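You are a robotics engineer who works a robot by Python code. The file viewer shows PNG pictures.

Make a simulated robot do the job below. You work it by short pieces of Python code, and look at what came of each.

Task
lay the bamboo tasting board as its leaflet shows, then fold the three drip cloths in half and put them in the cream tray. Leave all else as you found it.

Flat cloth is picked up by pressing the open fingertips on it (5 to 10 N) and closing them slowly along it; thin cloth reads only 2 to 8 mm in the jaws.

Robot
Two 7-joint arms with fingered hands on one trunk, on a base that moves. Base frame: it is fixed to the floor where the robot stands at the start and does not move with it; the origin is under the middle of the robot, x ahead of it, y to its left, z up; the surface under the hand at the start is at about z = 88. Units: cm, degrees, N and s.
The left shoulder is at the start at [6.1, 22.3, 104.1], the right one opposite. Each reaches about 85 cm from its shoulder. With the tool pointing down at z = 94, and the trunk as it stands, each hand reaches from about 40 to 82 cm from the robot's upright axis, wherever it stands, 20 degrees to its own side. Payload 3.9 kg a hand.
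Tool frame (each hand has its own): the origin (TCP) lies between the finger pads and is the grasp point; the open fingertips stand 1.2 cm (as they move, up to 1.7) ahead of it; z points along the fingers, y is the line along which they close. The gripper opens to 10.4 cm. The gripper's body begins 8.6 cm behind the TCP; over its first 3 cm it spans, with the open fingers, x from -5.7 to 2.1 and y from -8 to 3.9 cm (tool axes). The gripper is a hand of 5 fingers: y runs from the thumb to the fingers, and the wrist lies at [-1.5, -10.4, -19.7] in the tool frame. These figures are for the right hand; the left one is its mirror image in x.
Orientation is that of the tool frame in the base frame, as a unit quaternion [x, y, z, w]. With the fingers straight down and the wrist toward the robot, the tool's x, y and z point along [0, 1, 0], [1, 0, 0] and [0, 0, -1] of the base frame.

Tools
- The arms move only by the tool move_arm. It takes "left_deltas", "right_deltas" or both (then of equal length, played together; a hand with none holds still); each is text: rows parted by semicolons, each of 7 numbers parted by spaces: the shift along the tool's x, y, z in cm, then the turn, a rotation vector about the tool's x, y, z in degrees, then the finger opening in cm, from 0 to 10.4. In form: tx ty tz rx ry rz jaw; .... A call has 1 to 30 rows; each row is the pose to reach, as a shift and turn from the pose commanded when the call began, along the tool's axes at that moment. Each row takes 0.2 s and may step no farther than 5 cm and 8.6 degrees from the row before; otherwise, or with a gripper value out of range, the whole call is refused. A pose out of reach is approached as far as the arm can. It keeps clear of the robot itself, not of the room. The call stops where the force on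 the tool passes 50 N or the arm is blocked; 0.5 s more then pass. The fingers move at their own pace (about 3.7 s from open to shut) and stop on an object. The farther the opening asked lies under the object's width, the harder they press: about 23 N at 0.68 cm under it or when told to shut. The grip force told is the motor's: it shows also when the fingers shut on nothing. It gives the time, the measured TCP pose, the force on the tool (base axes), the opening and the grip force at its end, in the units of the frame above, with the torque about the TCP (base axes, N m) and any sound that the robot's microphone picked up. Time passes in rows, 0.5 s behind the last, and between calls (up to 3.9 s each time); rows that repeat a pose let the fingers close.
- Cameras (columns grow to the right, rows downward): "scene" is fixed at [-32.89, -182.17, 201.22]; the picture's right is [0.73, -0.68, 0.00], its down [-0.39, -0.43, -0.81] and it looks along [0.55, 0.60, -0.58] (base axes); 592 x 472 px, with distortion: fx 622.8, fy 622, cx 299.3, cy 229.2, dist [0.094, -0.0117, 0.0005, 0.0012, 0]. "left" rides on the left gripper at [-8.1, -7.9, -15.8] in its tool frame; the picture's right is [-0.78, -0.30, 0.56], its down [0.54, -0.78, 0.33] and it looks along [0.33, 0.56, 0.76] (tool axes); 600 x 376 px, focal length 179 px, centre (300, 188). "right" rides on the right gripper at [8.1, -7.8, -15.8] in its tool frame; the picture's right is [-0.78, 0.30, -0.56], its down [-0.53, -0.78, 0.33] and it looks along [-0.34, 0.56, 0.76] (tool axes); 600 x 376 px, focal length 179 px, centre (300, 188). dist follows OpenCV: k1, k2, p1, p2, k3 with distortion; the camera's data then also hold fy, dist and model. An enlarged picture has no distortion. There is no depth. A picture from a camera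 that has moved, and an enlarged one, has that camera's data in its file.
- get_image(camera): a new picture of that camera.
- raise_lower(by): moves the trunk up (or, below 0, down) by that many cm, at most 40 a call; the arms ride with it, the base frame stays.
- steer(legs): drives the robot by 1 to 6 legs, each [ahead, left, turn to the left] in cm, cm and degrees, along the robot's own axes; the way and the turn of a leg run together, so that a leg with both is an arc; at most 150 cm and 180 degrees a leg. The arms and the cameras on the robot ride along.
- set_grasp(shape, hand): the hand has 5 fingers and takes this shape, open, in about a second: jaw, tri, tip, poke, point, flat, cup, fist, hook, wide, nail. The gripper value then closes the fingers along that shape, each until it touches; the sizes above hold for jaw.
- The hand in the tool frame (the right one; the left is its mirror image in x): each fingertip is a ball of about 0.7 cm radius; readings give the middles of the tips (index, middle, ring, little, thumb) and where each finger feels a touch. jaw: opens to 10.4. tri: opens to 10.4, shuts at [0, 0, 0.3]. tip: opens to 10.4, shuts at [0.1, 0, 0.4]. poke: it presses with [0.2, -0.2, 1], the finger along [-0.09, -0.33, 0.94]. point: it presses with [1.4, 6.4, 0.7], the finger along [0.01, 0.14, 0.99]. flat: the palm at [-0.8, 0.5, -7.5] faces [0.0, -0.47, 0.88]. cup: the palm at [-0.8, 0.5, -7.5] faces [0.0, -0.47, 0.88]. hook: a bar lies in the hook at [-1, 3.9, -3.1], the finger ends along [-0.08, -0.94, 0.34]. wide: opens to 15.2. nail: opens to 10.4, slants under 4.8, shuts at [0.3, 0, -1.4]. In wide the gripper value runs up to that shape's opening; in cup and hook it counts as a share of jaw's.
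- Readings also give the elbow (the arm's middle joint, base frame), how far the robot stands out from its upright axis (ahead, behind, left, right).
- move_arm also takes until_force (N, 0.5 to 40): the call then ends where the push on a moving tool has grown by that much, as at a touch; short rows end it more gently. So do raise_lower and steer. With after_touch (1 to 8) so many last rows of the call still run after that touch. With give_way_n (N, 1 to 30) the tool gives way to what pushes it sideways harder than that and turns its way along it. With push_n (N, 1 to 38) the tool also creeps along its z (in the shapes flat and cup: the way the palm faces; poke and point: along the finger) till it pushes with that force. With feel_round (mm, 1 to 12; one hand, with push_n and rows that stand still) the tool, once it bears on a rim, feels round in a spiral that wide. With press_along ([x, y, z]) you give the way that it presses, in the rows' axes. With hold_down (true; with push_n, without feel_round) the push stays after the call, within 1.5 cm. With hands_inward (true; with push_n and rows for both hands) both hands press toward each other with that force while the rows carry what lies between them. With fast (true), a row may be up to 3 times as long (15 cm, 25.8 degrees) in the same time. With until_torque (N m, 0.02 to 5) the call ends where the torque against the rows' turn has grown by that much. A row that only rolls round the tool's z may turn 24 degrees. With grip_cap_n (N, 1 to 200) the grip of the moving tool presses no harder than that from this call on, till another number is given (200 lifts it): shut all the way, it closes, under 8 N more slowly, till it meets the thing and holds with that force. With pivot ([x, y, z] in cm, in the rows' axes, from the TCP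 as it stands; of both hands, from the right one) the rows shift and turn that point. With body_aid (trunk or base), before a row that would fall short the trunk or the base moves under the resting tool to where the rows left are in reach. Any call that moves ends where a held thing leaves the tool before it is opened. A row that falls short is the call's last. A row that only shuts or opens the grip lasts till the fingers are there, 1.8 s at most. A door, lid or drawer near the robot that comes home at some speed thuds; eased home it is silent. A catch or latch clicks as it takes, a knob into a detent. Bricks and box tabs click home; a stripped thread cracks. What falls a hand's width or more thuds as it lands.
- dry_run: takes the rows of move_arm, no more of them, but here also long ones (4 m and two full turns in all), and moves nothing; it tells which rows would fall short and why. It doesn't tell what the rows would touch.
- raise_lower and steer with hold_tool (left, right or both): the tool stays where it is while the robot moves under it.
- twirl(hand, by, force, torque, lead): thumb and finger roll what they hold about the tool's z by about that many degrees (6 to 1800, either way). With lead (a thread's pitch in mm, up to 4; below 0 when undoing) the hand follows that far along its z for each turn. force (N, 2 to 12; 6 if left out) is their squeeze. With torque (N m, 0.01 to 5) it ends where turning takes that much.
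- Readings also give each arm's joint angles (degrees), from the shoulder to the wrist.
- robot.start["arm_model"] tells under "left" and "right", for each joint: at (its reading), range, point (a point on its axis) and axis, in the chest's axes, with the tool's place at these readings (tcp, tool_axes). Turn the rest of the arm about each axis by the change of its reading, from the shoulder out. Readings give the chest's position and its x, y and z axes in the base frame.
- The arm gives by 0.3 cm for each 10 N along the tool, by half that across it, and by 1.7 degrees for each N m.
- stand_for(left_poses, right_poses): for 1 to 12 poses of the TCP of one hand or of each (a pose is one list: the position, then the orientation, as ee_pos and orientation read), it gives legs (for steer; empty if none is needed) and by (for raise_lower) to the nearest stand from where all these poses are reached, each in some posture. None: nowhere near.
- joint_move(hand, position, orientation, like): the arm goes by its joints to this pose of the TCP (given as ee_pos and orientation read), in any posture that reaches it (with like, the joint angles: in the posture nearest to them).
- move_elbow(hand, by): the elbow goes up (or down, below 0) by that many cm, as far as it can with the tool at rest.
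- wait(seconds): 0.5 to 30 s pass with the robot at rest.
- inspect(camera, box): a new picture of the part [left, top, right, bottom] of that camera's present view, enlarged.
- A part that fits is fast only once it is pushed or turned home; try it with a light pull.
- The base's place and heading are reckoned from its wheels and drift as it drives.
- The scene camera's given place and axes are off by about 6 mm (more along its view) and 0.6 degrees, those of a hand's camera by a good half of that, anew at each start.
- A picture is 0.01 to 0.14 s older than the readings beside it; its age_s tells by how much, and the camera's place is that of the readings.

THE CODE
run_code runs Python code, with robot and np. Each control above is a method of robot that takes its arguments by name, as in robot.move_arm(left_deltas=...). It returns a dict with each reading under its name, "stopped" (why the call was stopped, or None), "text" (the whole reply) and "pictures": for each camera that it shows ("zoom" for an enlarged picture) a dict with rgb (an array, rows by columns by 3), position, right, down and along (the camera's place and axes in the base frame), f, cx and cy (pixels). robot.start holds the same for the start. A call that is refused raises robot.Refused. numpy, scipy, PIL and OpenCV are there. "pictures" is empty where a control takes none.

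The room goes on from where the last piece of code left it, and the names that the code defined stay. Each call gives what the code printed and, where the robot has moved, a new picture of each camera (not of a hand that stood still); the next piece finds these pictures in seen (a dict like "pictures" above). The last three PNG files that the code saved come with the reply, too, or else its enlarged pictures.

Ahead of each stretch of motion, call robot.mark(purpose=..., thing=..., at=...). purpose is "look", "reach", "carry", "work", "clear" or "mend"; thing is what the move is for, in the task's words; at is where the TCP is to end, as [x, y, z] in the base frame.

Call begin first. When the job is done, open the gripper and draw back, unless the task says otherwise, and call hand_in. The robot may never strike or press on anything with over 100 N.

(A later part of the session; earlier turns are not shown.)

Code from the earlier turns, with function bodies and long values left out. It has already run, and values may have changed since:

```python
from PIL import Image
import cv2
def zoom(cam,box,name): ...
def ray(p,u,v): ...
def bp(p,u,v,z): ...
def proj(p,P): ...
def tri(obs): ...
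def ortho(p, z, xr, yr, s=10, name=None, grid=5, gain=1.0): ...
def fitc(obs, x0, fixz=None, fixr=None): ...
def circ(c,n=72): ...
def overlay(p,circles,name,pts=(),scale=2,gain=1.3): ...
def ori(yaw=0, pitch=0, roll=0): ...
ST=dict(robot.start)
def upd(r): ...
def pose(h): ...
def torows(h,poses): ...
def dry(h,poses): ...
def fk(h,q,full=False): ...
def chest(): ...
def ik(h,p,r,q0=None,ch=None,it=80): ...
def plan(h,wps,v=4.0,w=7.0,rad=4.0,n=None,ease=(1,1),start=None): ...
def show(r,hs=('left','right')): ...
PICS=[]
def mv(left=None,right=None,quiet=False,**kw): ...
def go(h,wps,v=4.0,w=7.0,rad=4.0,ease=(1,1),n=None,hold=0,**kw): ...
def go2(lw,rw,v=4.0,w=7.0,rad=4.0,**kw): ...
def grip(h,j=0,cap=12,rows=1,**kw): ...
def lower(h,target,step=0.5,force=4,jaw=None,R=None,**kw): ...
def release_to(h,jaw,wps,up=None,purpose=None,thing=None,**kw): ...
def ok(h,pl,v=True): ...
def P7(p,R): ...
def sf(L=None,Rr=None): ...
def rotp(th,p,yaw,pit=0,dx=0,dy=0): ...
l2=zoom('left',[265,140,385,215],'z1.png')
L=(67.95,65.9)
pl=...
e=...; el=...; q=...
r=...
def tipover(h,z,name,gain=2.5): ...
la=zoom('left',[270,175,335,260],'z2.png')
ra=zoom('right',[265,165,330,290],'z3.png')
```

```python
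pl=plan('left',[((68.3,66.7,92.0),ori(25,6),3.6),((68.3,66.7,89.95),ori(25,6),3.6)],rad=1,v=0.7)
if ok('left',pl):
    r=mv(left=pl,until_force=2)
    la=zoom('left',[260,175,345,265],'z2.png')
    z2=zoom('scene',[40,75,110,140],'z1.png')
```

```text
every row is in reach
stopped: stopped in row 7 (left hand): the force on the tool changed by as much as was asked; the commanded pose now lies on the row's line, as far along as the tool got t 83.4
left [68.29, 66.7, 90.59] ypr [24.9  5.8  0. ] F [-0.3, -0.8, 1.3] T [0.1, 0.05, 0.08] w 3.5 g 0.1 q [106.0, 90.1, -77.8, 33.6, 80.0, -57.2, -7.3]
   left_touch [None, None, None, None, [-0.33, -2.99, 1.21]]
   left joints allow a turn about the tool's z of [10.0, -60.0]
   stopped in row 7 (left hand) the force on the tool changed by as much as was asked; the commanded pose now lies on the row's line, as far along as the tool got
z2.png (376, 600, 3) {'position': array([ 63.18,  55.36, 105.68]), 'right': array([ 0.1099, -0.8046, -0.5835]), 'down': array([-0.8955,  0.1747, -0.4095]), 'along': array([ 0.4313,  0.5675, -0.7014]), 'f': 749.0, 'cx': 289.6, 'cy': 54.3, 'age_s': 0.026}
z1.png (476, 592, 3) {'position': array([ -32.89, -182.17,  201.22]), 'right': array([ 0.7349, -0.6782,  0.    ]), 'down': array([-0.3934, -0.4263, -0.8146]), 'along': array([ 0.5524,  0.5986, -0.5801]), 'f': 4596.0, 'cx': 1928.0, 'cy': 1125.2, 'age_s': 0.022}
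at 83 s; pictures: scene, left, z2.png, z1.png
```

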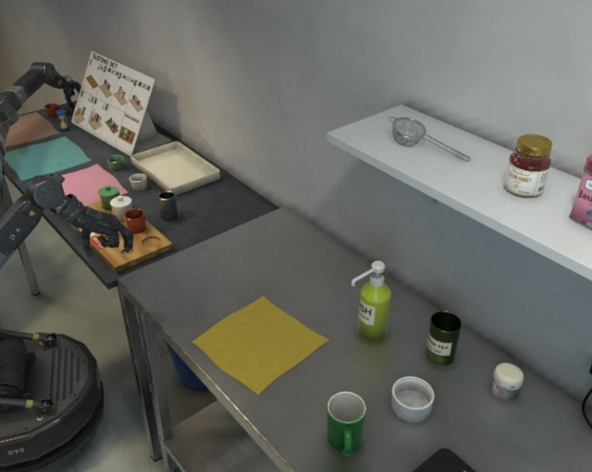

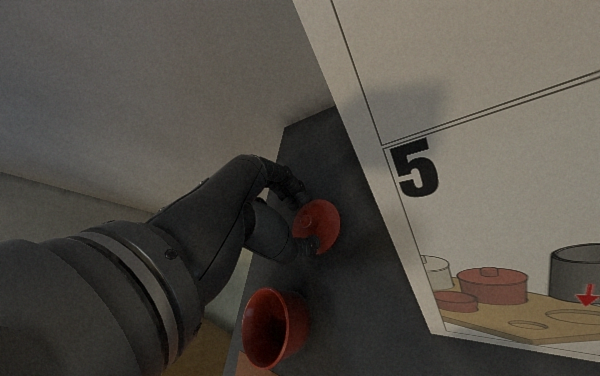

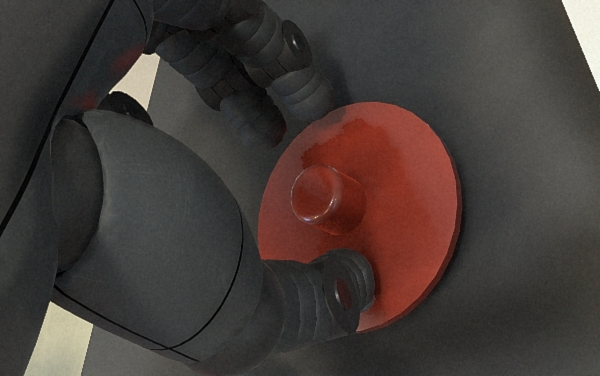

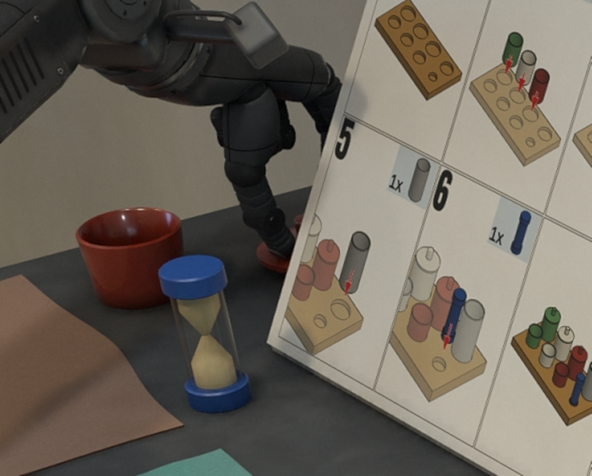

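```python
c,_=fitc([(la,[(259,235),(285,150),(330,110),(375,102),(430,128),(457,200),(440,270),(390,318)])],(68,66,89,3.2),fixz=89.03);print(c,_)
print(bp(la,314,194,90.65))
r=mv(left=[(np.array([68.2,66.5,90.8]),ori(25,6),3.6),(np.array([68.15,66.35,90.72]),ori(25,6),3.6)])
r=grip('left',0,8)
la=zoom('left',[260,175,345,265],'z2.png')
```

```text
[68.28 66.14 89.03  3.08] 0.027
[68.23263401 66.18512035 90.65      ]
stopped: None t 84.2
left [68.2, 66.33, 90.66] ypr [25.   6.4 -0.3] F [-0.2, -0.6, 0.3] T [0.06, 0.02, 0.05] w 3.76 g 0.0 q [105.2, 92.0, -78.4, 37.4, 80.3, -56.5, -4.8]
   left joints allow a turn about the tool's z of [10.0, -70.0]
stopped: None t 86.4
left [68.19, 66.34, 90.67] ypr [25.   6.4 -0.3] F [0.2, -0.5, 0.7] T [0.1, 0.08, 0.07] w 0.56 g 5.8 q [105.2, 91.9, -78.4, 37.4, 80.3, -56.5, -4.9]
   left_mean force [-0.15, -0.58, 0.55]
   left_touch [[-0.55, 0.62, 0.35], [0.5, 0.56, 0.47], None, None, [-0.02, -0.79, 0.32]]
   right_mean force [-0.24, 0.02, -0.11]
   left joints allow a turn about the tool's z of [10.0, -70.0]
[[-0.93, 0.95, 0.31], [0.82, 0.9, 0.52], [2.49, -0.74, -6.06], [3.61, -0.79, -6.6], [-0.12, -1.29, 0.3]]
z2.png (376, 600, 3) {'position': array([ 62.89,  55.01, 105.7 ]), 'right': array([ 0.1168, -0.8048, -0.5819]), 'down': array([-0.8905,  0.1746, -0.4201]), 'along': array([ 0.4397,  0.5672, -0.6963]), 'f': 749.0, 'cx': 289.6, 'cy': 54.3, 'age_s': 0.025}
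at 86 s; pictures: scene, left, z2.png
```

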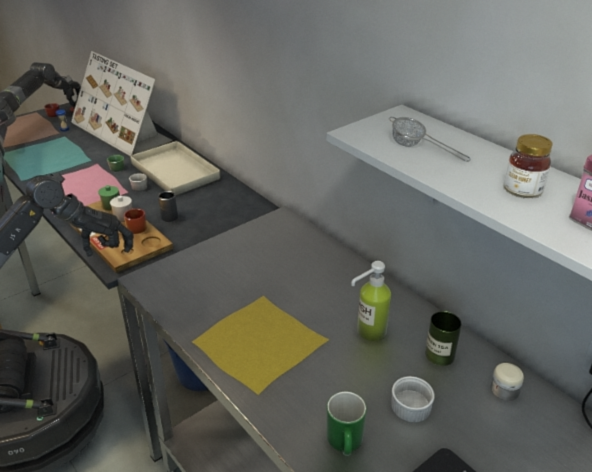

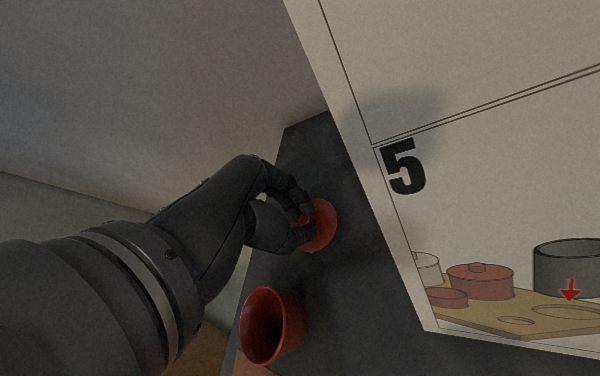

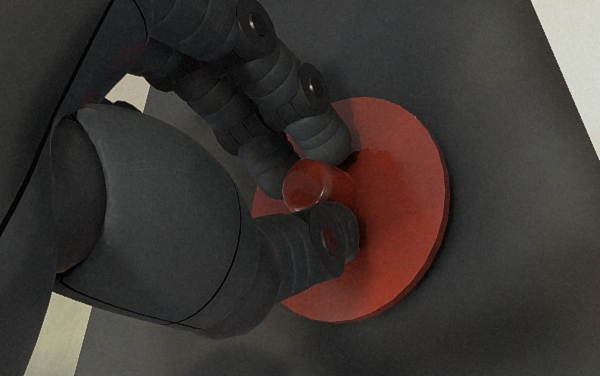

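```python
def sim(h,pl,every=3):
    q=None;c,C=chest()
    for i,(p,R,j) in enumerate(pl):
        q,e=ik(h,p,R,q);pts=c+fk(h,q,True)[2]@C.T
        if i%every==0 or i==len(pl)-1: print(i,np.round(p),np.round(q),round(e,1),'elbow',np.round(pts[3]),'wrist',np.round(pts[5]))
PT=6.4
robot.mark(purpose='carry',thing='red lid',at=[38.8,-30.9,97.5])
pl=plan('left',[((67.2,66,97),ori(25,PT),0),((50,58,103),ori(15,PT),0),((48,12,103),ori(-18,PT),0),((38.8,-30.9,103),ori(-49,PT),0),((38.8,-30.9,99.2),ori(-49,PT),0)],v=4.8,rad=6)
print(len(pl));sim('left',pl)
ok('left',pl[:30])
```

```text
27
0 [68. 66. 92.] [107.  92. -76.  39.  76. -59.  -4.] 0.0 elbow [ 31.  47. 104.] wrist [ 56.  62. 111.]
3 [ 59.  62. 100.] [114. 107. -66.  69.  69. -78.   2.] 0.0 elbow [ 23.  49. 103.] wrist [ 47.  59. 118.]
6 [ 50.  53. 103.] [117. 120. -61.  98.  78. -91.   8.] 0.0 elbow [ 15.  50. 100.] wrist [ 37.  52. 121.]
9 [ 49.  39. 103.] [119. 118. -62. 119.  84. -94.  23.] 0.0 elbow [ 17.  50. 100.] wrist [ 37.  40. 121.]
12 [ 49.  25. 103.] [118. 105. -61. 132.  87. -96.  42.] 0.0 elbow [ 24.  49. 103.] wrist [ 36.  29. 121.]
15 [ 48.  11. 103.] [116.  81. -61. 137.  85. -99.  60.] 0.0 elbow [ 36.  43. 107.] wrist [ 36.  17. 121.]
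18 [ 45.  -2. 103.] [ 116.   54.  -65.  133.   80. -101.   74.] 0.0 elbow [ 45.  31. 110.] wrist [ 35.   5. 121.]
21 [ 42. -16. 103.] [116.  30. -71. 120.  73. -97.  76.] 0.0 elbow [ 47.  18. 113.] wrist [ 33.  -7. 121.]
24 [ 39. -30. 103.] [116.   9. -75.  99.  67. -89.  68.] 0.0 elbow [ 45.   7. 113.] wrist [ 32. -19. 121.]
26 [ 39. -31.  99.] [112.   9. -78. 101.  63. -86.  69.] 0.0 elbow [ 45.   6. 111.] wrist [ 32. -20. 118.]
every row is in reach
at 86 s; pictures: scene
```

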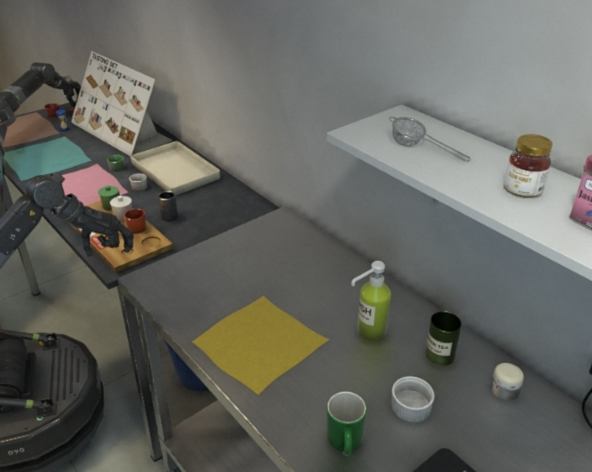

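```python
r=mv(left=pl);print(r['left_elbow'])
a1=zoom('left',[255,175,365,275],'z1.png')
p,R=pose('left')
ortho(a1,p[2]-1.64,(34,44),(-36,-26),60,'o1.png',grid=1,gain=1.8)
ortho(a1,95.7,(34,44),(-36,-26),60,'o2.png',grid=1,gain=1.8)
```

```text
stopped: None t 93.1
left [39.2, -30.97, 99.08] ypr [-48.9   6.2  -0.1] F [0.0, -0.6, -0.3] T [0.08, 0.01, 0.04] w 0.43 g 8.3 q [112.5, 9.7, -77.8, 101.2, 63.9, -86.1, 69.1]
   left_touch [[-0.48, 0.49, 0.32], [0.6, 0.53, 0.43], None, None, [0.01, -0.7, 0.38]]
   left joints allow a turn about the tool's z of [140.0, -90.0]
[45.6, 6.09, 111.2]
z1.png (376, 600, 3) {'position': array([ 26.81, -29.11, 114.12]), 'right': array([-0.7399, -0.332 , -0.5849]), 'down': array([-0.0784,  0.9063, -0.4153]), 'along': array([ 0.6681, -0.2615, -0.6967]), 'f': 674.1, 'cx': 262.4, 'cy': 48.9, 'age_s': 0.02}
at 93 s; pictures: scene, left, z1.png, o1.png, o2.png
```

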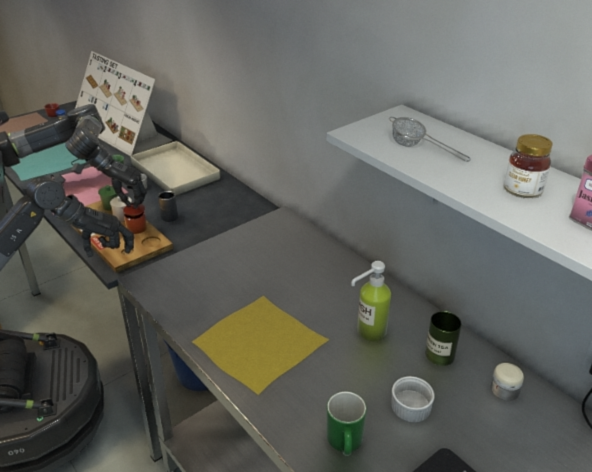

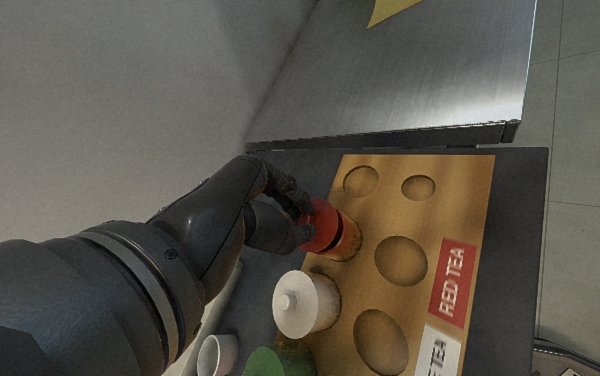

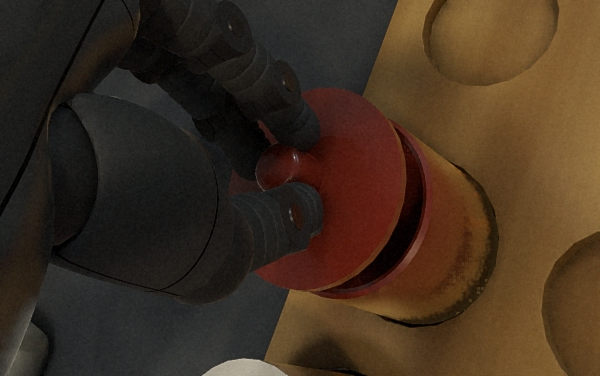

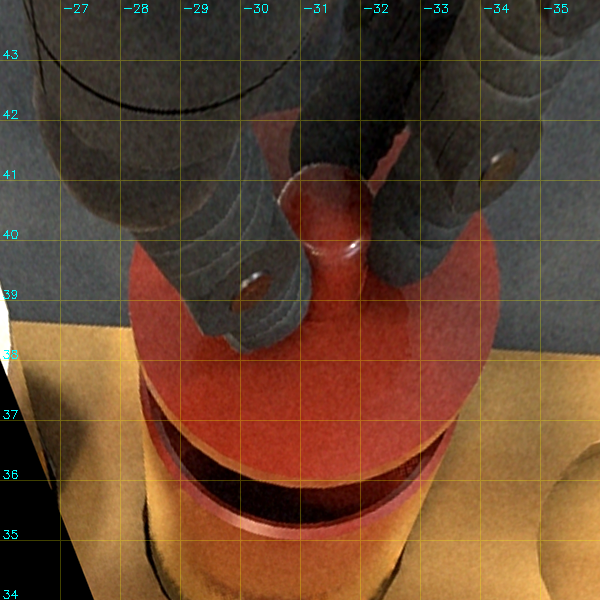

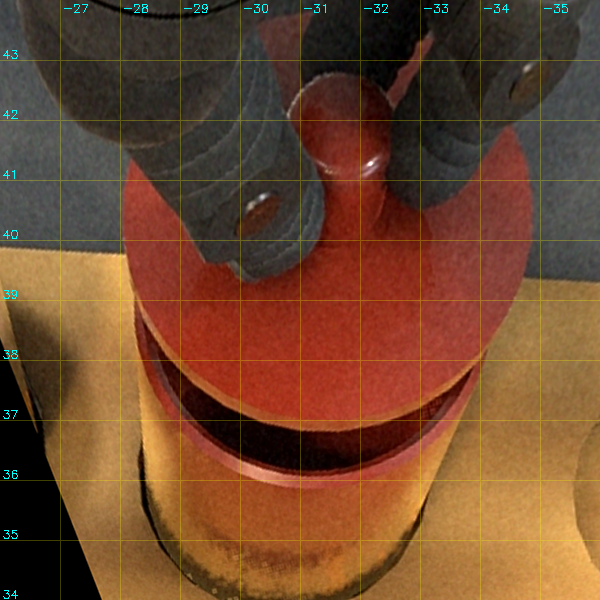

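```python
fr=zoom('left',[340,160,480,376],'z3.png')
r=lower('left',(38.93,-30.92,97.0),0.35,2,R=ori(-49,6.4))
a1=zoom('left',[255,175,365,275],'z1.png')
z2=zoom('scene',[90,175,170,240],'z2.png')
ortho(fr,90.4,(24,44),(-46,-16),35,'o1.png',grid=1,gain=1.4)
```

```text
z3.png (376, 600, 3) {'position': array([ 26.81, -29.11, 114.12]), 'right': array([-0.7399, -0.332 , -0.5849]), 'down': array([-0.0784,  0.9063, -0.4153]), 'along': array([ 0.6681, -0.2615, -0.6967]), 'f': 312.1, 'cx': 108.5, 'cy': 48.7, 'age_s': 0.02}
stopped: stopped in row 6 (left hand): the force on the tool changed by as much as was asked; the commanded pose now lies on the row's line, as far along as the tool got t 95.0
left [38.95, -30.91, 97.46] ypr [-48.9   6.2  -0.1] F [0.0, -0.5, 0.9] T [0.02, -0.01, 0.03] w 0.52 g 8.1 q [110.8, 9.8, -78.8, 102.7, 62.1, -85.8, 70.5]
   left_touch [[-0.52, 0.52, 0.39], [0.62, 0.49, 0.38], None, None, [0.0, -0.78, 0.41]]
   left joints allow a turn about the tool's z of [150.0, -90.0]
   stopped in row 6 (left hand) the force on the tool changed by as much as was asked; the commanded pose now lies on the row's line, as far along as the tool got
z1.png (376, 600, 3) {'position': array([ 26.56, -29.07, 112.51]), 'right': array([-0.7401, -0.3322, -0.5848]), 'down': array([-0.0789,  0.9064, -0.415 ]), 'along': array([ 0.6679, -0.261 , -0.697 ]), 'f': 674.1, 'cx': 262.4, 'cy': 48.9, 'age_s': 0.046}
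z2.png (476, 592, 3) {'position': array([ -32.89, -182.17,  201.22]), 'right': array([ 0.7349, -0.6782,  0.    ]), 'down': array([-0.3934, -0.4263, -0.8146]), 'along': array([ 0.5524,  0.5986, -0.5801]), 'f': 4578.8, 'cx': 1531.8, 'cy': 397.1, 'age_s': 0.041}
at 95 s; pictures: scene, left, z1.png, z2.png, o1.png
```

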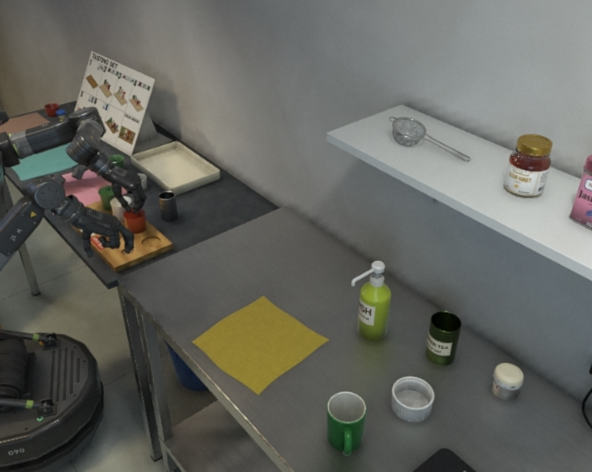

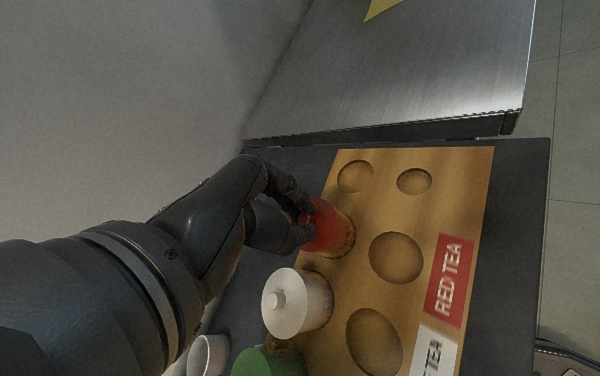

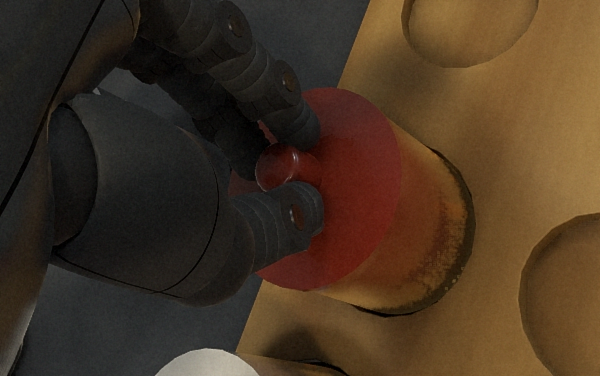

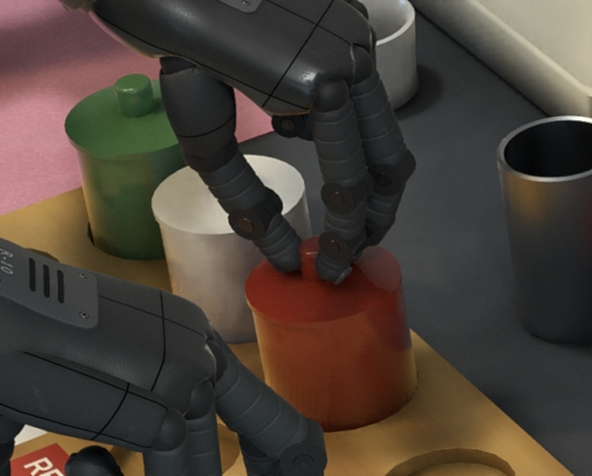

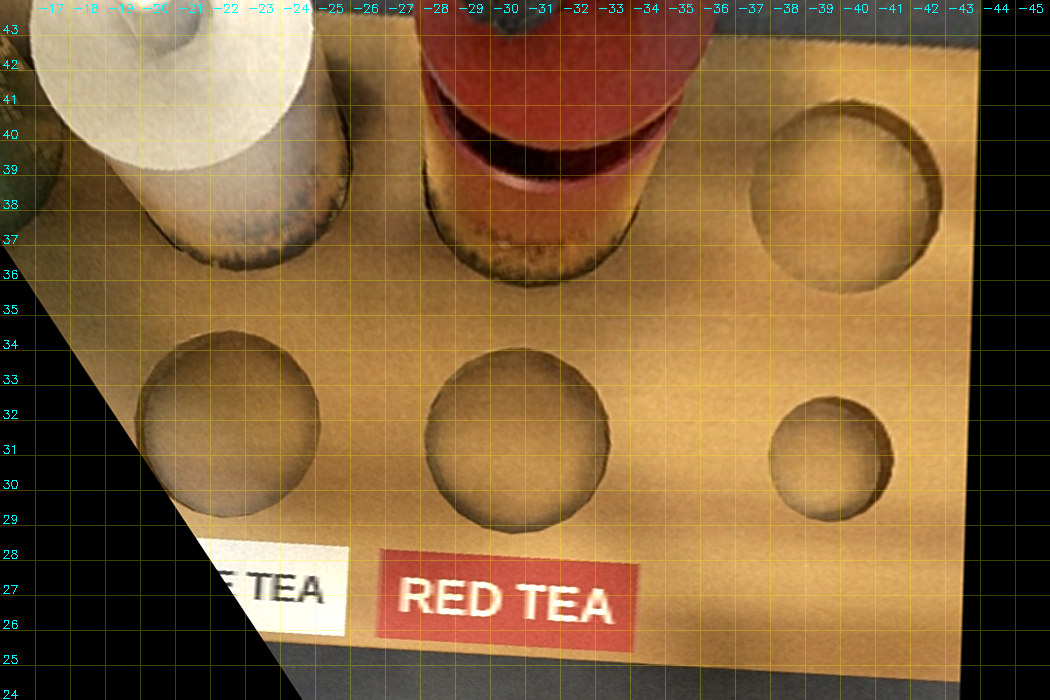

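```python
p,R=pose('left')
L=(54.0,-7.05)
pl=plan('left',[((p[0],p[1],102),ori(-49,6.4),3.8),((L[0],L[1],102),ori(-56,0),7.4),((L[0],L[1],96),ori(-56,0),7.4)],rad=3.5,v=3.8)
chk=ok('left',pl+[(np.array(q),ori(-56),7) for q in [(L[0],L[1],91.6),(L[0],L[1],102),(32,-22.15,102),(32,-22.15,92.8)]])
if chk:
    robot.mark(purpose='clear',thing='red lid',at=[p[0],p[1],102])
    r=grip('left',3.8,8)
    robot.mark(purpose='reach',thing='white cup',at=[L[0],L[1],91.6])
    r=mv(left=pl)
    a1=zoom('left',[260,175,380,275],'z2.png')
    ortho(a1,92.6,(49,61),(-13,-1),50,'o2.png',grid=1,gain=1.4)
```

```text
every row is in reach
stopped: None t 96.7
left [38.84, -30.92, 97.44] ypr [-48.9   6.2  -0.1] F [0.3, -0.6, -0.2] T [0.06, 0.04, 0.02] w 3.95 g 0.0 q [110.8, 9.7, -78.8, 102.8, 62.0, -85.9, 70.7]
   left_mean force [0.23, -0.46, 0.09]
   right_mean force [-0.12, 0.07, -0.05]
   left joints allow a turn about the tool's z of [150.0, -90.0]
[[-0.81, 2.64, 0.36], [0.95, 2.65, 0.38], [2.5, -0.71, -5.6], [3.69, -0.89, -6.31], [0.06, -2.8, 0.33]]
stopped: None t 99.6
left [53.98, -6.96, 96.07] ypr [-55.8   0.3   0.2] F [0.0, -0.3, 0.2] T [0.05, 0.01, 0.0] w 7.16 g 0.0 q [100.4, 54.2, -67.5, 112.2, 80.5, -78.1, 29.0]
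   left joints allow a turn about the tool's z of [170.0, -170.0]
z2.png (376, 600, 3) {'position': array([ 42.75,  -5.  , 112.  ]), 'right': array([-0.8058, -0.1916, -0.5604]), 'down': array([ 0.009 ,  0.9422, -0.335 ]), 'along': array([ 0.5922, -0.2749, -0.7575]), 'f': 674.1, 'cx': 224.8, 'cy': 48.9, 'age_s': 0.027}
at 100 s; pictures: scene, left, z2.png, o2.png
```

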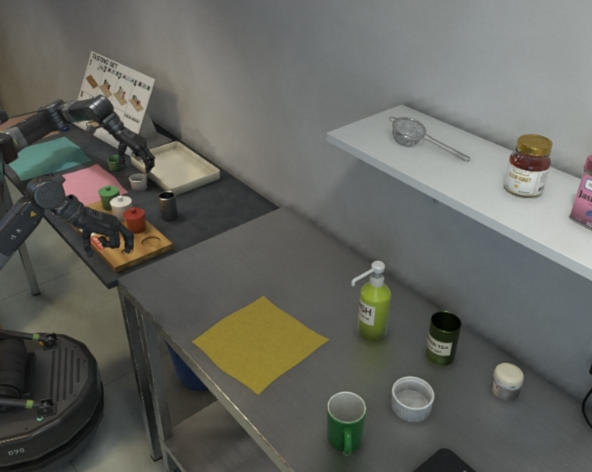

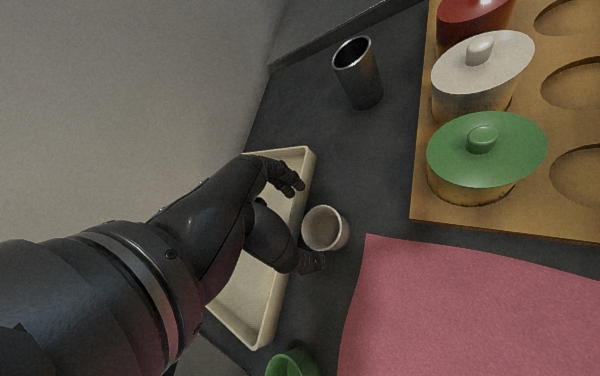

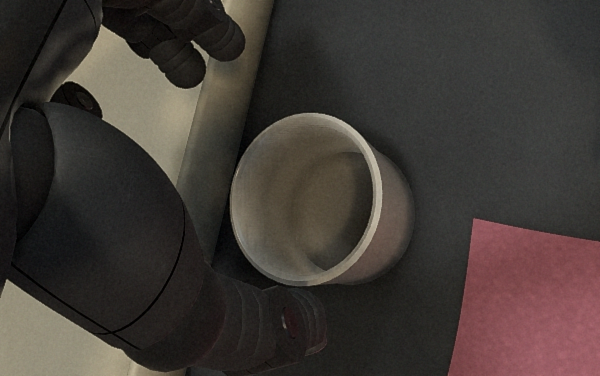

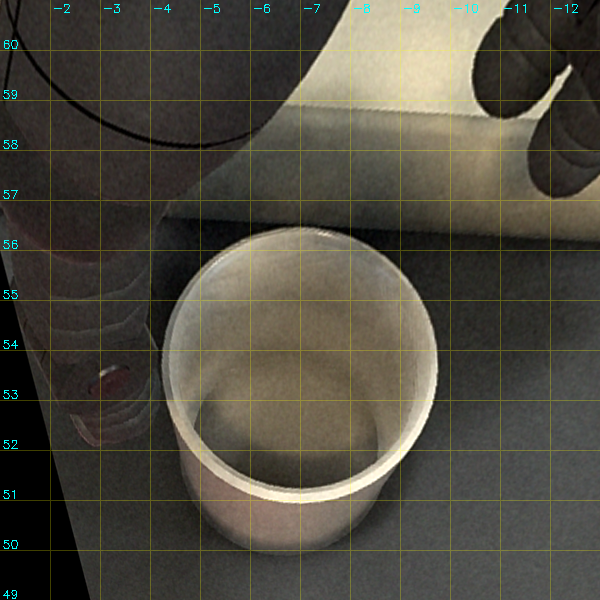

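```python
r=go('left',[((53.95,-6.95,91.5),ori(-56),7.4)],v=2)
r=grip('left',0,10)
assert r.get('left_touch') and sum(t is not None for t in r['left_touch'])==3
p,R=pose('left')
T=(32.05,-22.25)
robot.mark(purpose='carry',thing='white cup',at=[T[0],T[1],92.9])
pl=plan('left',[((p[0],p[1],102.5),ori(-56),0),((T[0],T[1],102.5),ori(-56),0),((T[0],T[1],94.6),ori(-56),0)],v=3.5,rad=2.5)
if ok('left',pl):
    r=mv(left=pl);print(r['left_elbow'])
    a1=zoom('left',[255,175,365,275],'z1.png')
    p,R=pose('left')
    ortho(a1,p[2]+1.1,(27,37),(-27,-17),60,'o1.png',grid=1,gain=1.4)
    ortho(a1,90.4,(27,37),(-27,-17),60,'o2.png',grid=1,gain=1.4)
```

```text
stopped: None t 101.2
left [54.0, -7.0, 91.53] ypr [-55.8  -0.4  -0. ] F [-0.1, 0.1, 0.1] T [-0.01, -0.01, 0.01] w 7.16 g 0.0 q [96.1, 55.6, -70.6, 114.3, 76.4, -73.2, 29.9]
   left joints allow a turn about the tool's z of [180.0, -170.0]
stopped: None t 102.9
left [54.0, -7.0, 91.51] ypr [-55.8  -0.4  -0. ] F [-0.1, 0.0, 0.1] T [0.0, -0.02, 0.01] w 4.91 g 10.3 q [96.1, 55.6, -70.6, 114.3, 76.3, -73.2, 29.9]
   left_mean force [-0.15, -0.12, 0.11]
   left_touch [[-0.7, 2.61, 0.27], [0.76, 2.69, 0.34], None, None, [0.0, -2.75, 0.16]]
   right_mean force [-0.07, 0.04, 0.03]
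   left joints allow a turn about the tool's z of [180.0, -170.0]
[[-0.92, 3.09, 0.37], [0.94, 3.19, 0.38], [2.54, -0.73, -6.0], [3.62, -0.82, -6.74], [0.01, -3.32, 0.34]]
every row is in reach
stopped: None t 106.4
left [31.97, -22.12, 94.55] ypr [-56.3   0.1   0.1] F [0.2, -0.2, -0.5] T [0.03, 0.03, 0.0] w 4.88 g 9.7 q [111.0, 17.6, -78.2, 123.4, 70.5, -88.4, 76.5]
   left_touch [[-0.69, 2.6, 0.35], [0.68, 2.75, 0.3], None, None, [-0.07, -2.79, 0.22]]
   left joints allow a turn about the tool's z of [220.0, -120.0]
[47.0, 10.4, 110.3]
z1.png (376, 600, 3) {'position': array([ 20.79, -20.1 , 110.49]), 'right': array([-0.8087, -0.1829, -0.5591]), 'down': array([ 0.0165,  0.943 , -0.3323]), 'along': array([ 0.5881, -0.2779, -0.7596]), 'f': 674.1, 'cx': 262.4, 'cy': 48.9, 'age_s': 0.035}
at 106 s; pictures: scene, left, z1.png, o1.png, o2.png
```

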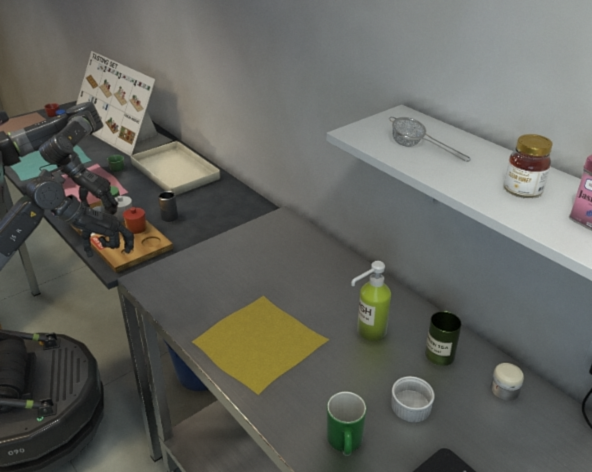

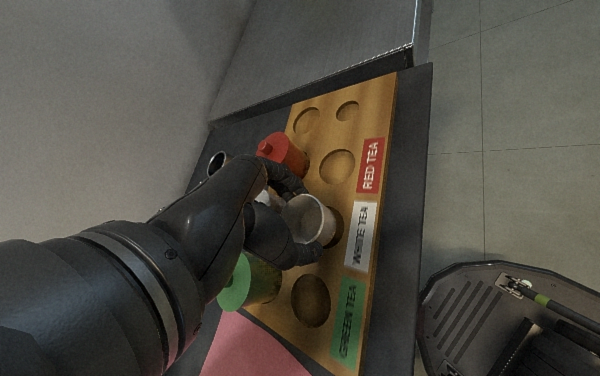

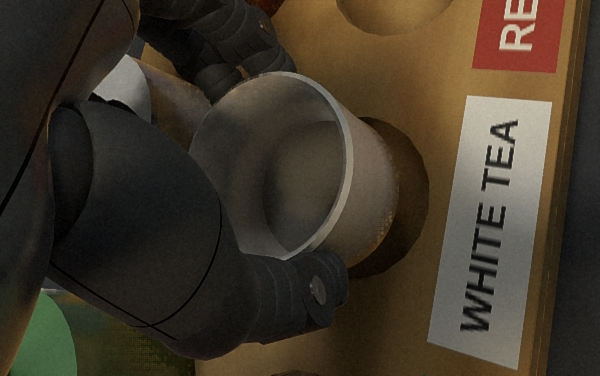

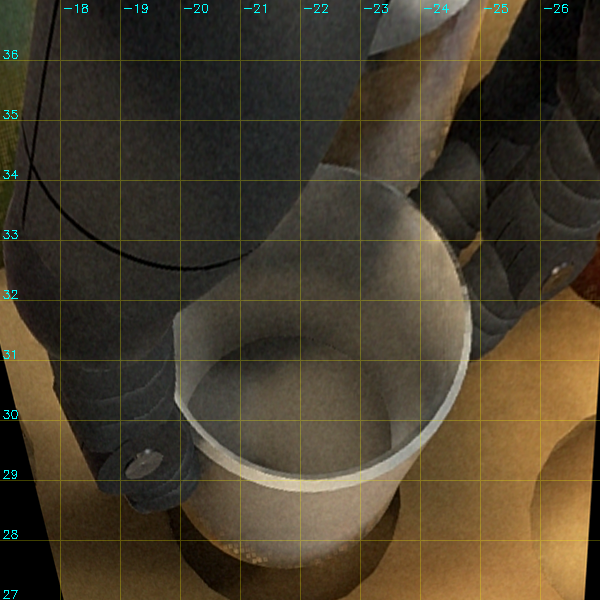

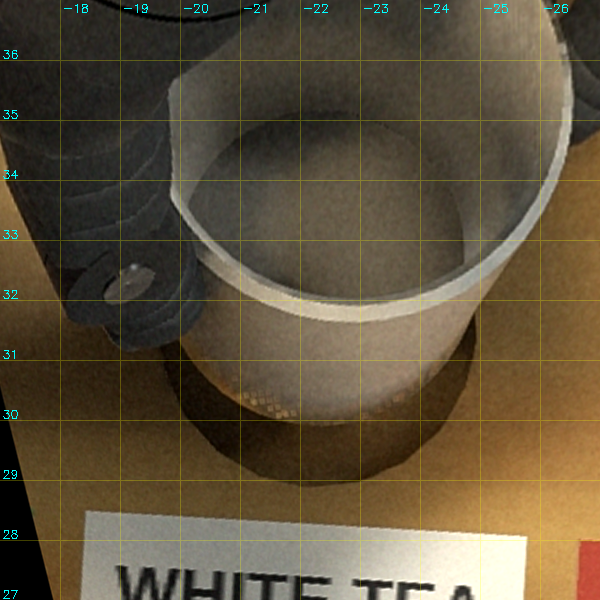

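```python
r=lower('left',(31.97,-22.25,92.4),0.4,2.5,R=ori(-56,0))
a1=zoom('left',[255,175,365,275],'z1.png')
```

```text
stopped: stopped in row 5 (left hand): the force on the tool changed by as much as was asked; the commanded pose now lies on the row's line, as far along as the tool got t 107.9
left [31.97, -22.28, 93.6] ypr [-56.    0.1   0.1] F [-0.8, 0.0, 0.7] T [0.01, -0.01, 0.0] w 4.88 g 10.2 q [110.0, 17.3, -79.1, 123.8, 68.8, -88.2, 77.4]
   left_touch [[-0.76, 2.58, 0.29], [0.73, 2.77, 0.31], None, None, [-0.04, -2.95, 0.2]]
   left joints allow a turn about the tool's z of [220.0, -120.0]
   stopped in row 5 (left hand) the force on the tool changed by as much as was asked; the commanded pose now lies on the row's line, as far along as the tool got
z1.png (376, 600, 3) {'position': array([ 20.76, -20.3 , 109.54]), 'right': array([-0.8075, -0.1885, -0.5589]), 'down': array([ 0.0112,  0.9425, -0.3342]), 'along': array([ 0.5897, -0.2761, -0.7589]), 'f': 674.1, 'cx': 262.4, 'cy': 48.9, 'age_s': 0.035}
at 108 s; pictures: scene, left, z1.png
```

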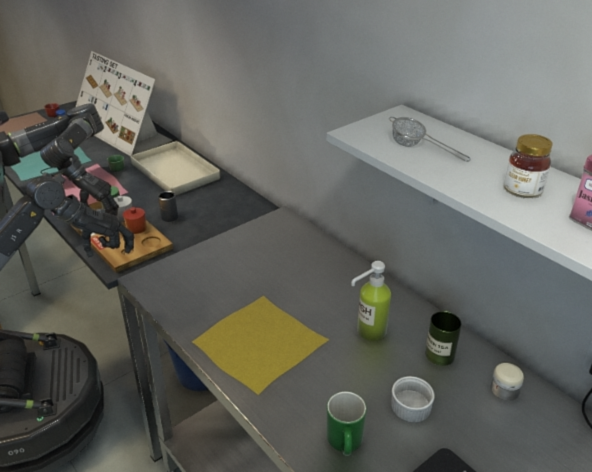

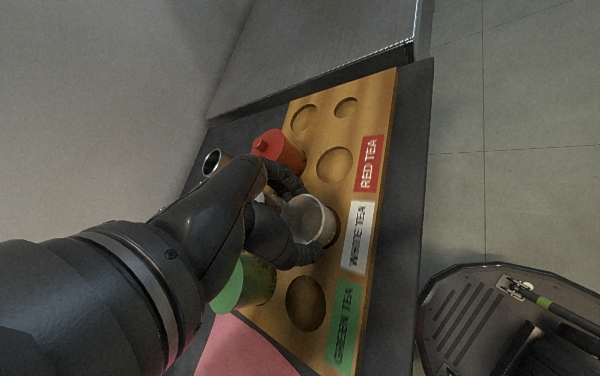

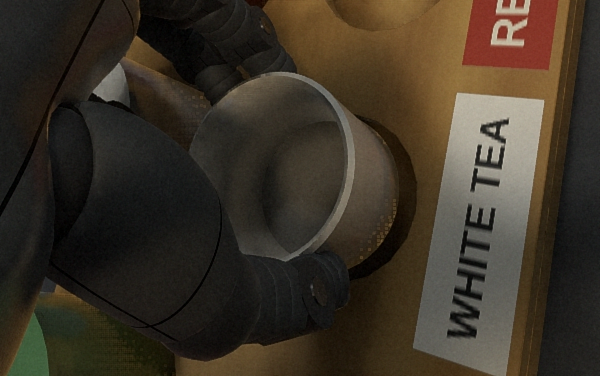

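```python
a1=zoom('left',[275,185,360,260],'z1.png')
ortho(a1,90.4,(27,37),(-27,-17),70,'o2.png',grid=1,gain=2.2)
z2=zoom('scene',[85,175,150,235],'z2.png')
ra=robot.get_image(camera='right')['pictures']['right']
z3=zoom('right',[0,0,140,150],'z3.png')
```

```text
z1.png (376, 600, 3) {'position': array([ 20.76, -20.3 , 109.54]), 'right': array([-0.8075, -0.1885, -0.5589]), 'down': array([ 0.0112,  0.9425, -0.3342]), 'along': array([ 0.5897, -0.2761, -0.7589]), 'f': 898.8, 'cx': 212.3, 'cy': 15.0, 'age_s': 0.035}
z2.png (476, 592, 3) {'position': array([ -32.89, -182.17,  201.22]), 'right': array([ 0.7349, -0.6782,  0.    ]), 'down': array([-0.3934, -0.4263, -0.8146]), 'along': array([ 0.5524,  0.5986, -0.5801]), 'f': 4958.7, 'cx': 1732.5, 'cy': 430.1, 'age_s': 0.03}
z3.png (376, 600, 3) {'position': array([ 15.16, -45.68, 121.83]), 'right': array([-0.0912, -0.8257,  0.5567]), 'down': array([-0.9331, -0.1245, -0.3374]), 'along': array([ 0.3479, -0.5503, -0.759 ]), 'f': 449.4, 'cx': 752.0, 'cy': 471.3, 'age_s': 0.026}
at 108 s; pictures: o2.png, z2.png, z3.png
```

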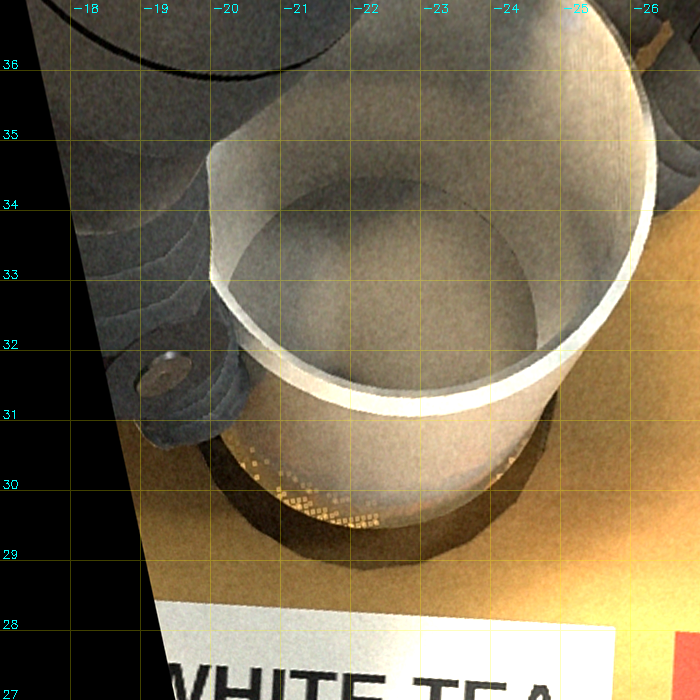

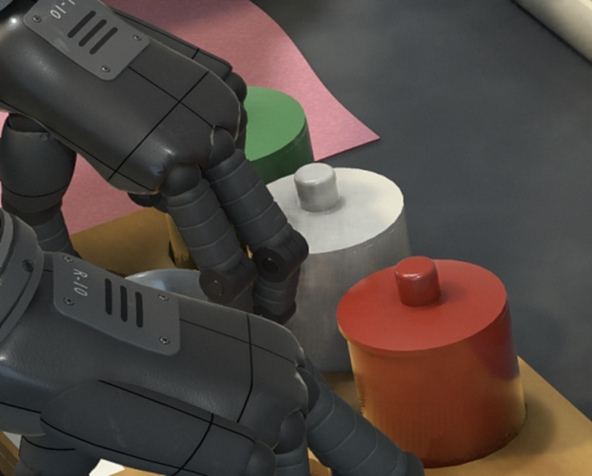

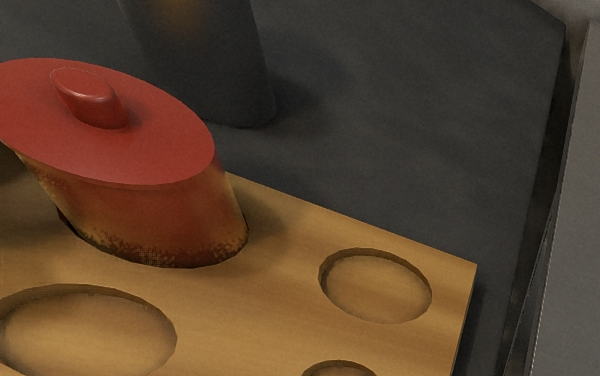

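```python
pl=[(np.array([31.66,-22.24,93.65]),ori(-56),0)]+[(np.array([31.64,-22.24,z]),ori(-56),0) for z in (93.35,93.05,92.75,92.45)]
r=mv(left=pl,until_force=3)
a1=zoom('left',[275,185,360,260],'z1.png')
ortho(a1,90.4,(27,37),(-27,-17),70,'o2.png',grid=1,gain=2.2)
```

```text
stopped: stopped in row 5 (left hand): the force on the tool changed by as much as was asked; the commanded pose now lies on the row's line, as far along as the tool got t 109.6
left [31.7, -22.24, 92.87] ypr [-55.9   0.1   0.1] F [-0.1, -0.3, 0.3] T [0.09, 0.02, 0.02] w 4.89 g 9.6 q [109.2, 17.0, -79.8, 124.4, 67.7, -88.3, 78.3]
   left_touch [[-0.76, 2.64, 0.31], [0.67, 2.7, 0.26], None, None, [-0.01, -2.81, 0.14]]
   left joints allow a turn about the tool's z of [230.0, -110.0]
   stopped in row 5 (left hand) the force on the tool changed by as much as was asked; the commanded pose now lies on the row's line, as far along as the tool got
z1.png (376, 600, 3) {'position': array([ 20.51, -20.29, 108.82]), 'right': array([-0.8079, -0.1885, -0.5583]), 'down': array([ 0.01  ,  0.9429, -0.3329]), 'along': array([ 0.5893, -0.2745, -0.7598]), 'f': 898.8, 'cx': 212.3, 'cy': 15.0, 'age_s': 0.034}
at 110 s; pictures: scene, left, z1.png, o2.png
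```

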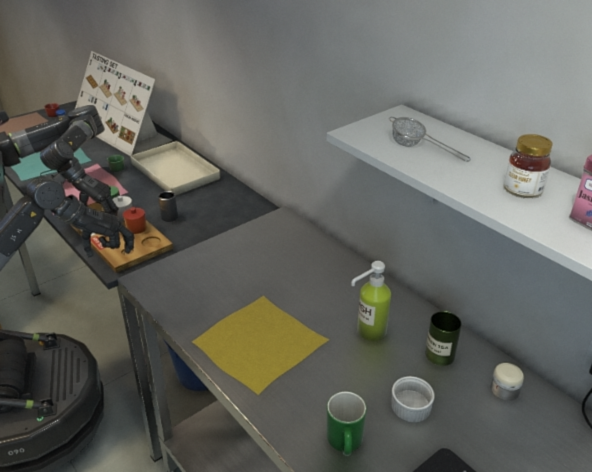

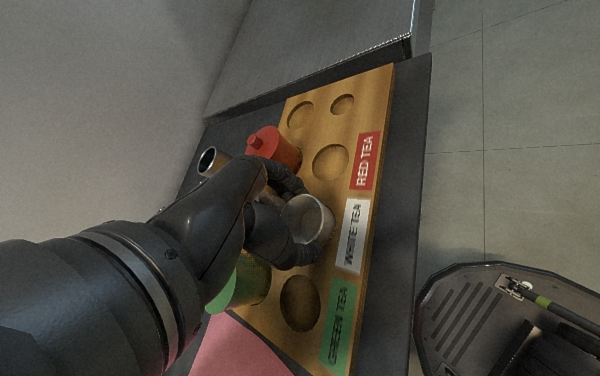

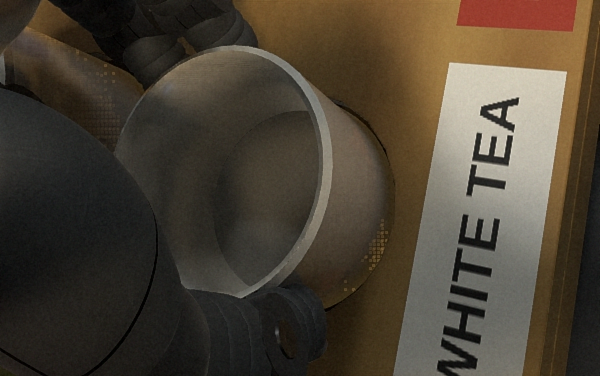

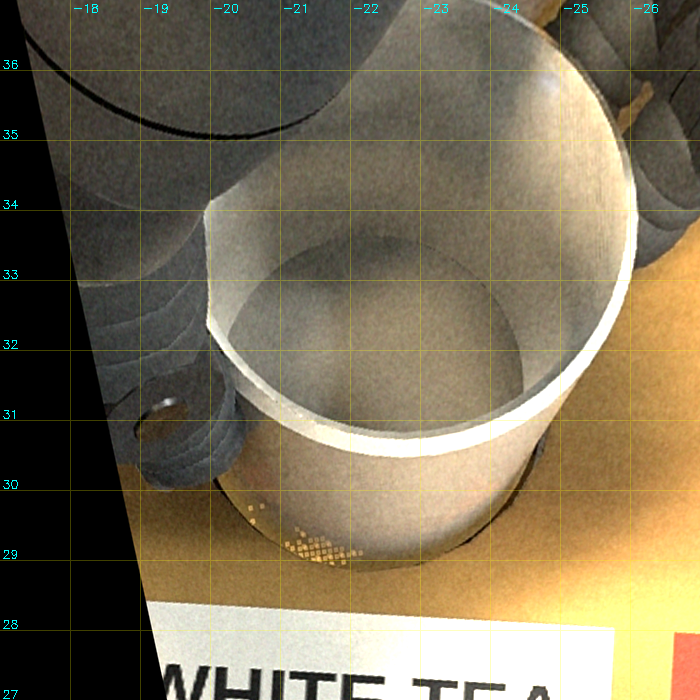

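```python
for i,pc in enumerate(PICS):
    print(i,{k:np.round(v['position'],1).tolist() for k,v in pc.items() if k!='scene'})
```

```text
0 {}
1 {}
2 {}
3 {}
4 {}
5 {}
6 {}
7 {}
8 {}
9 {}
10 {}
11 {}
12 {}
13 {}
14 {}
15 {}
16 {}
17 {}
18 {}
19 {}
20 {}
21 {}
22 {}
23 {}
24 {}
25 {}
26 {}
27 {}
28 {}
29 {}
30 {}
31 {}
32 {}
33 {}
34 {}
35 {}
36 {}
37 {}
38 {}
39 {}
40 {}
41 {}
42 {}
at 110 s; pictures: none, as the robot has not moved
```

```python
pc=dict(position=np.array([29.36,-9.6,114.97]),right=np.array([0.565,-0.6096,0.5561]),down=np.array([-0.5202,-0.7863,-0.3334]),along=np.array([0.6405,-0.1009,-0.7613]),f=179.3,cx=300,cy=188)
g=bp(pc,243,67,92.6);print(g)
L=(g[0]-0.05,g[1]+0.3)
p,R=pose('left')
pl=plan('left',[((p[0],p[1],101.5),ori(-56),6.5),((L[0],L[1],101.5),ori(-45,0),7.4),((L[0],L[1],96),ori(-45,0),7.4)],rad=2.5,v=3.8)
chk=ok('left',pl+[(np.array(q),ori(y),7) for q,y in [((L[0],L[1],91.5),-45),((L[0],L[1],102),-45),((32.25,-13.76,102),-56),((32.25,-13.76,92.5),-56)]])
if chk:
    robot.mark(purpose='clear',thing='white cup',at=[p[0],p[1],101.5])
    r=grip('left',6.5,10)
    robot.mark(purpose='reach',thing='green cup',at=[L[0],L[1],91.5])
    r=mv(left=pl)
    a1=zoom('left',[260,175,380,275],'z2.png')
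    ortho(a1,92.6,(50,62),(4,16),50,'o2.png',grid=1,gain=1.8)
```

```text
[54.83090641  9.96026295 92.6       ]
every row is in reach
stopped: None t 111.2
left [31.63, -22.25, 92.8] ypr [-55.9   0.1   0.1] F [0.0, -0.3, 0.4] T [0.06, 0.01, 0.01] w 6.49 g 0.0 q [109.2, 16.9, -79.9, 124.6, 67.5, -88.3, 78.5]
   left_mean force [0.14, -0.39, 0.38]
   right_mean force [-0.11, -0.05, -0.07]
   left joints allow a turn about the tool's z of [230.0, -110.0]
[[-0.79, 3.91, 0.42], [0.88, 3.97, 0.31], [2.54, -0.58, -5.78], [3.66, -0.77, -6.38], [-0.05, -4.14, 0.26]]
stopped: None t 115.5
left [54.78, 10.3, 95.99] ypr [-45.1  -0.3  -0. ] F [-0.2, 0.0, -0.1] T [-0.01, -0.03, 0.01] w 7.34 g 0.1 q [97.3, 83.2, -62.7, 119.9, 89.9, -76.3, 19.6]
   left joints allow a turn about the tool's z of [180.0, -160.0]
z2.png (376, 600, 3) {'position': array([ 43.51,  10.09, 111.99]), 'right': array([-0.761 , -0.3352, -0.5555]), 'down': array([-0.1682,  0.9288, -0.3302]), 'along': array([ 0.6266, -0.1579, -0.7632]), 'f': 674.1, 'cx': 224.8, 'cy': 48.9, 'age_s': 0.032}
at 116 s; pictures: scene, left, z2.png, o2.png
```

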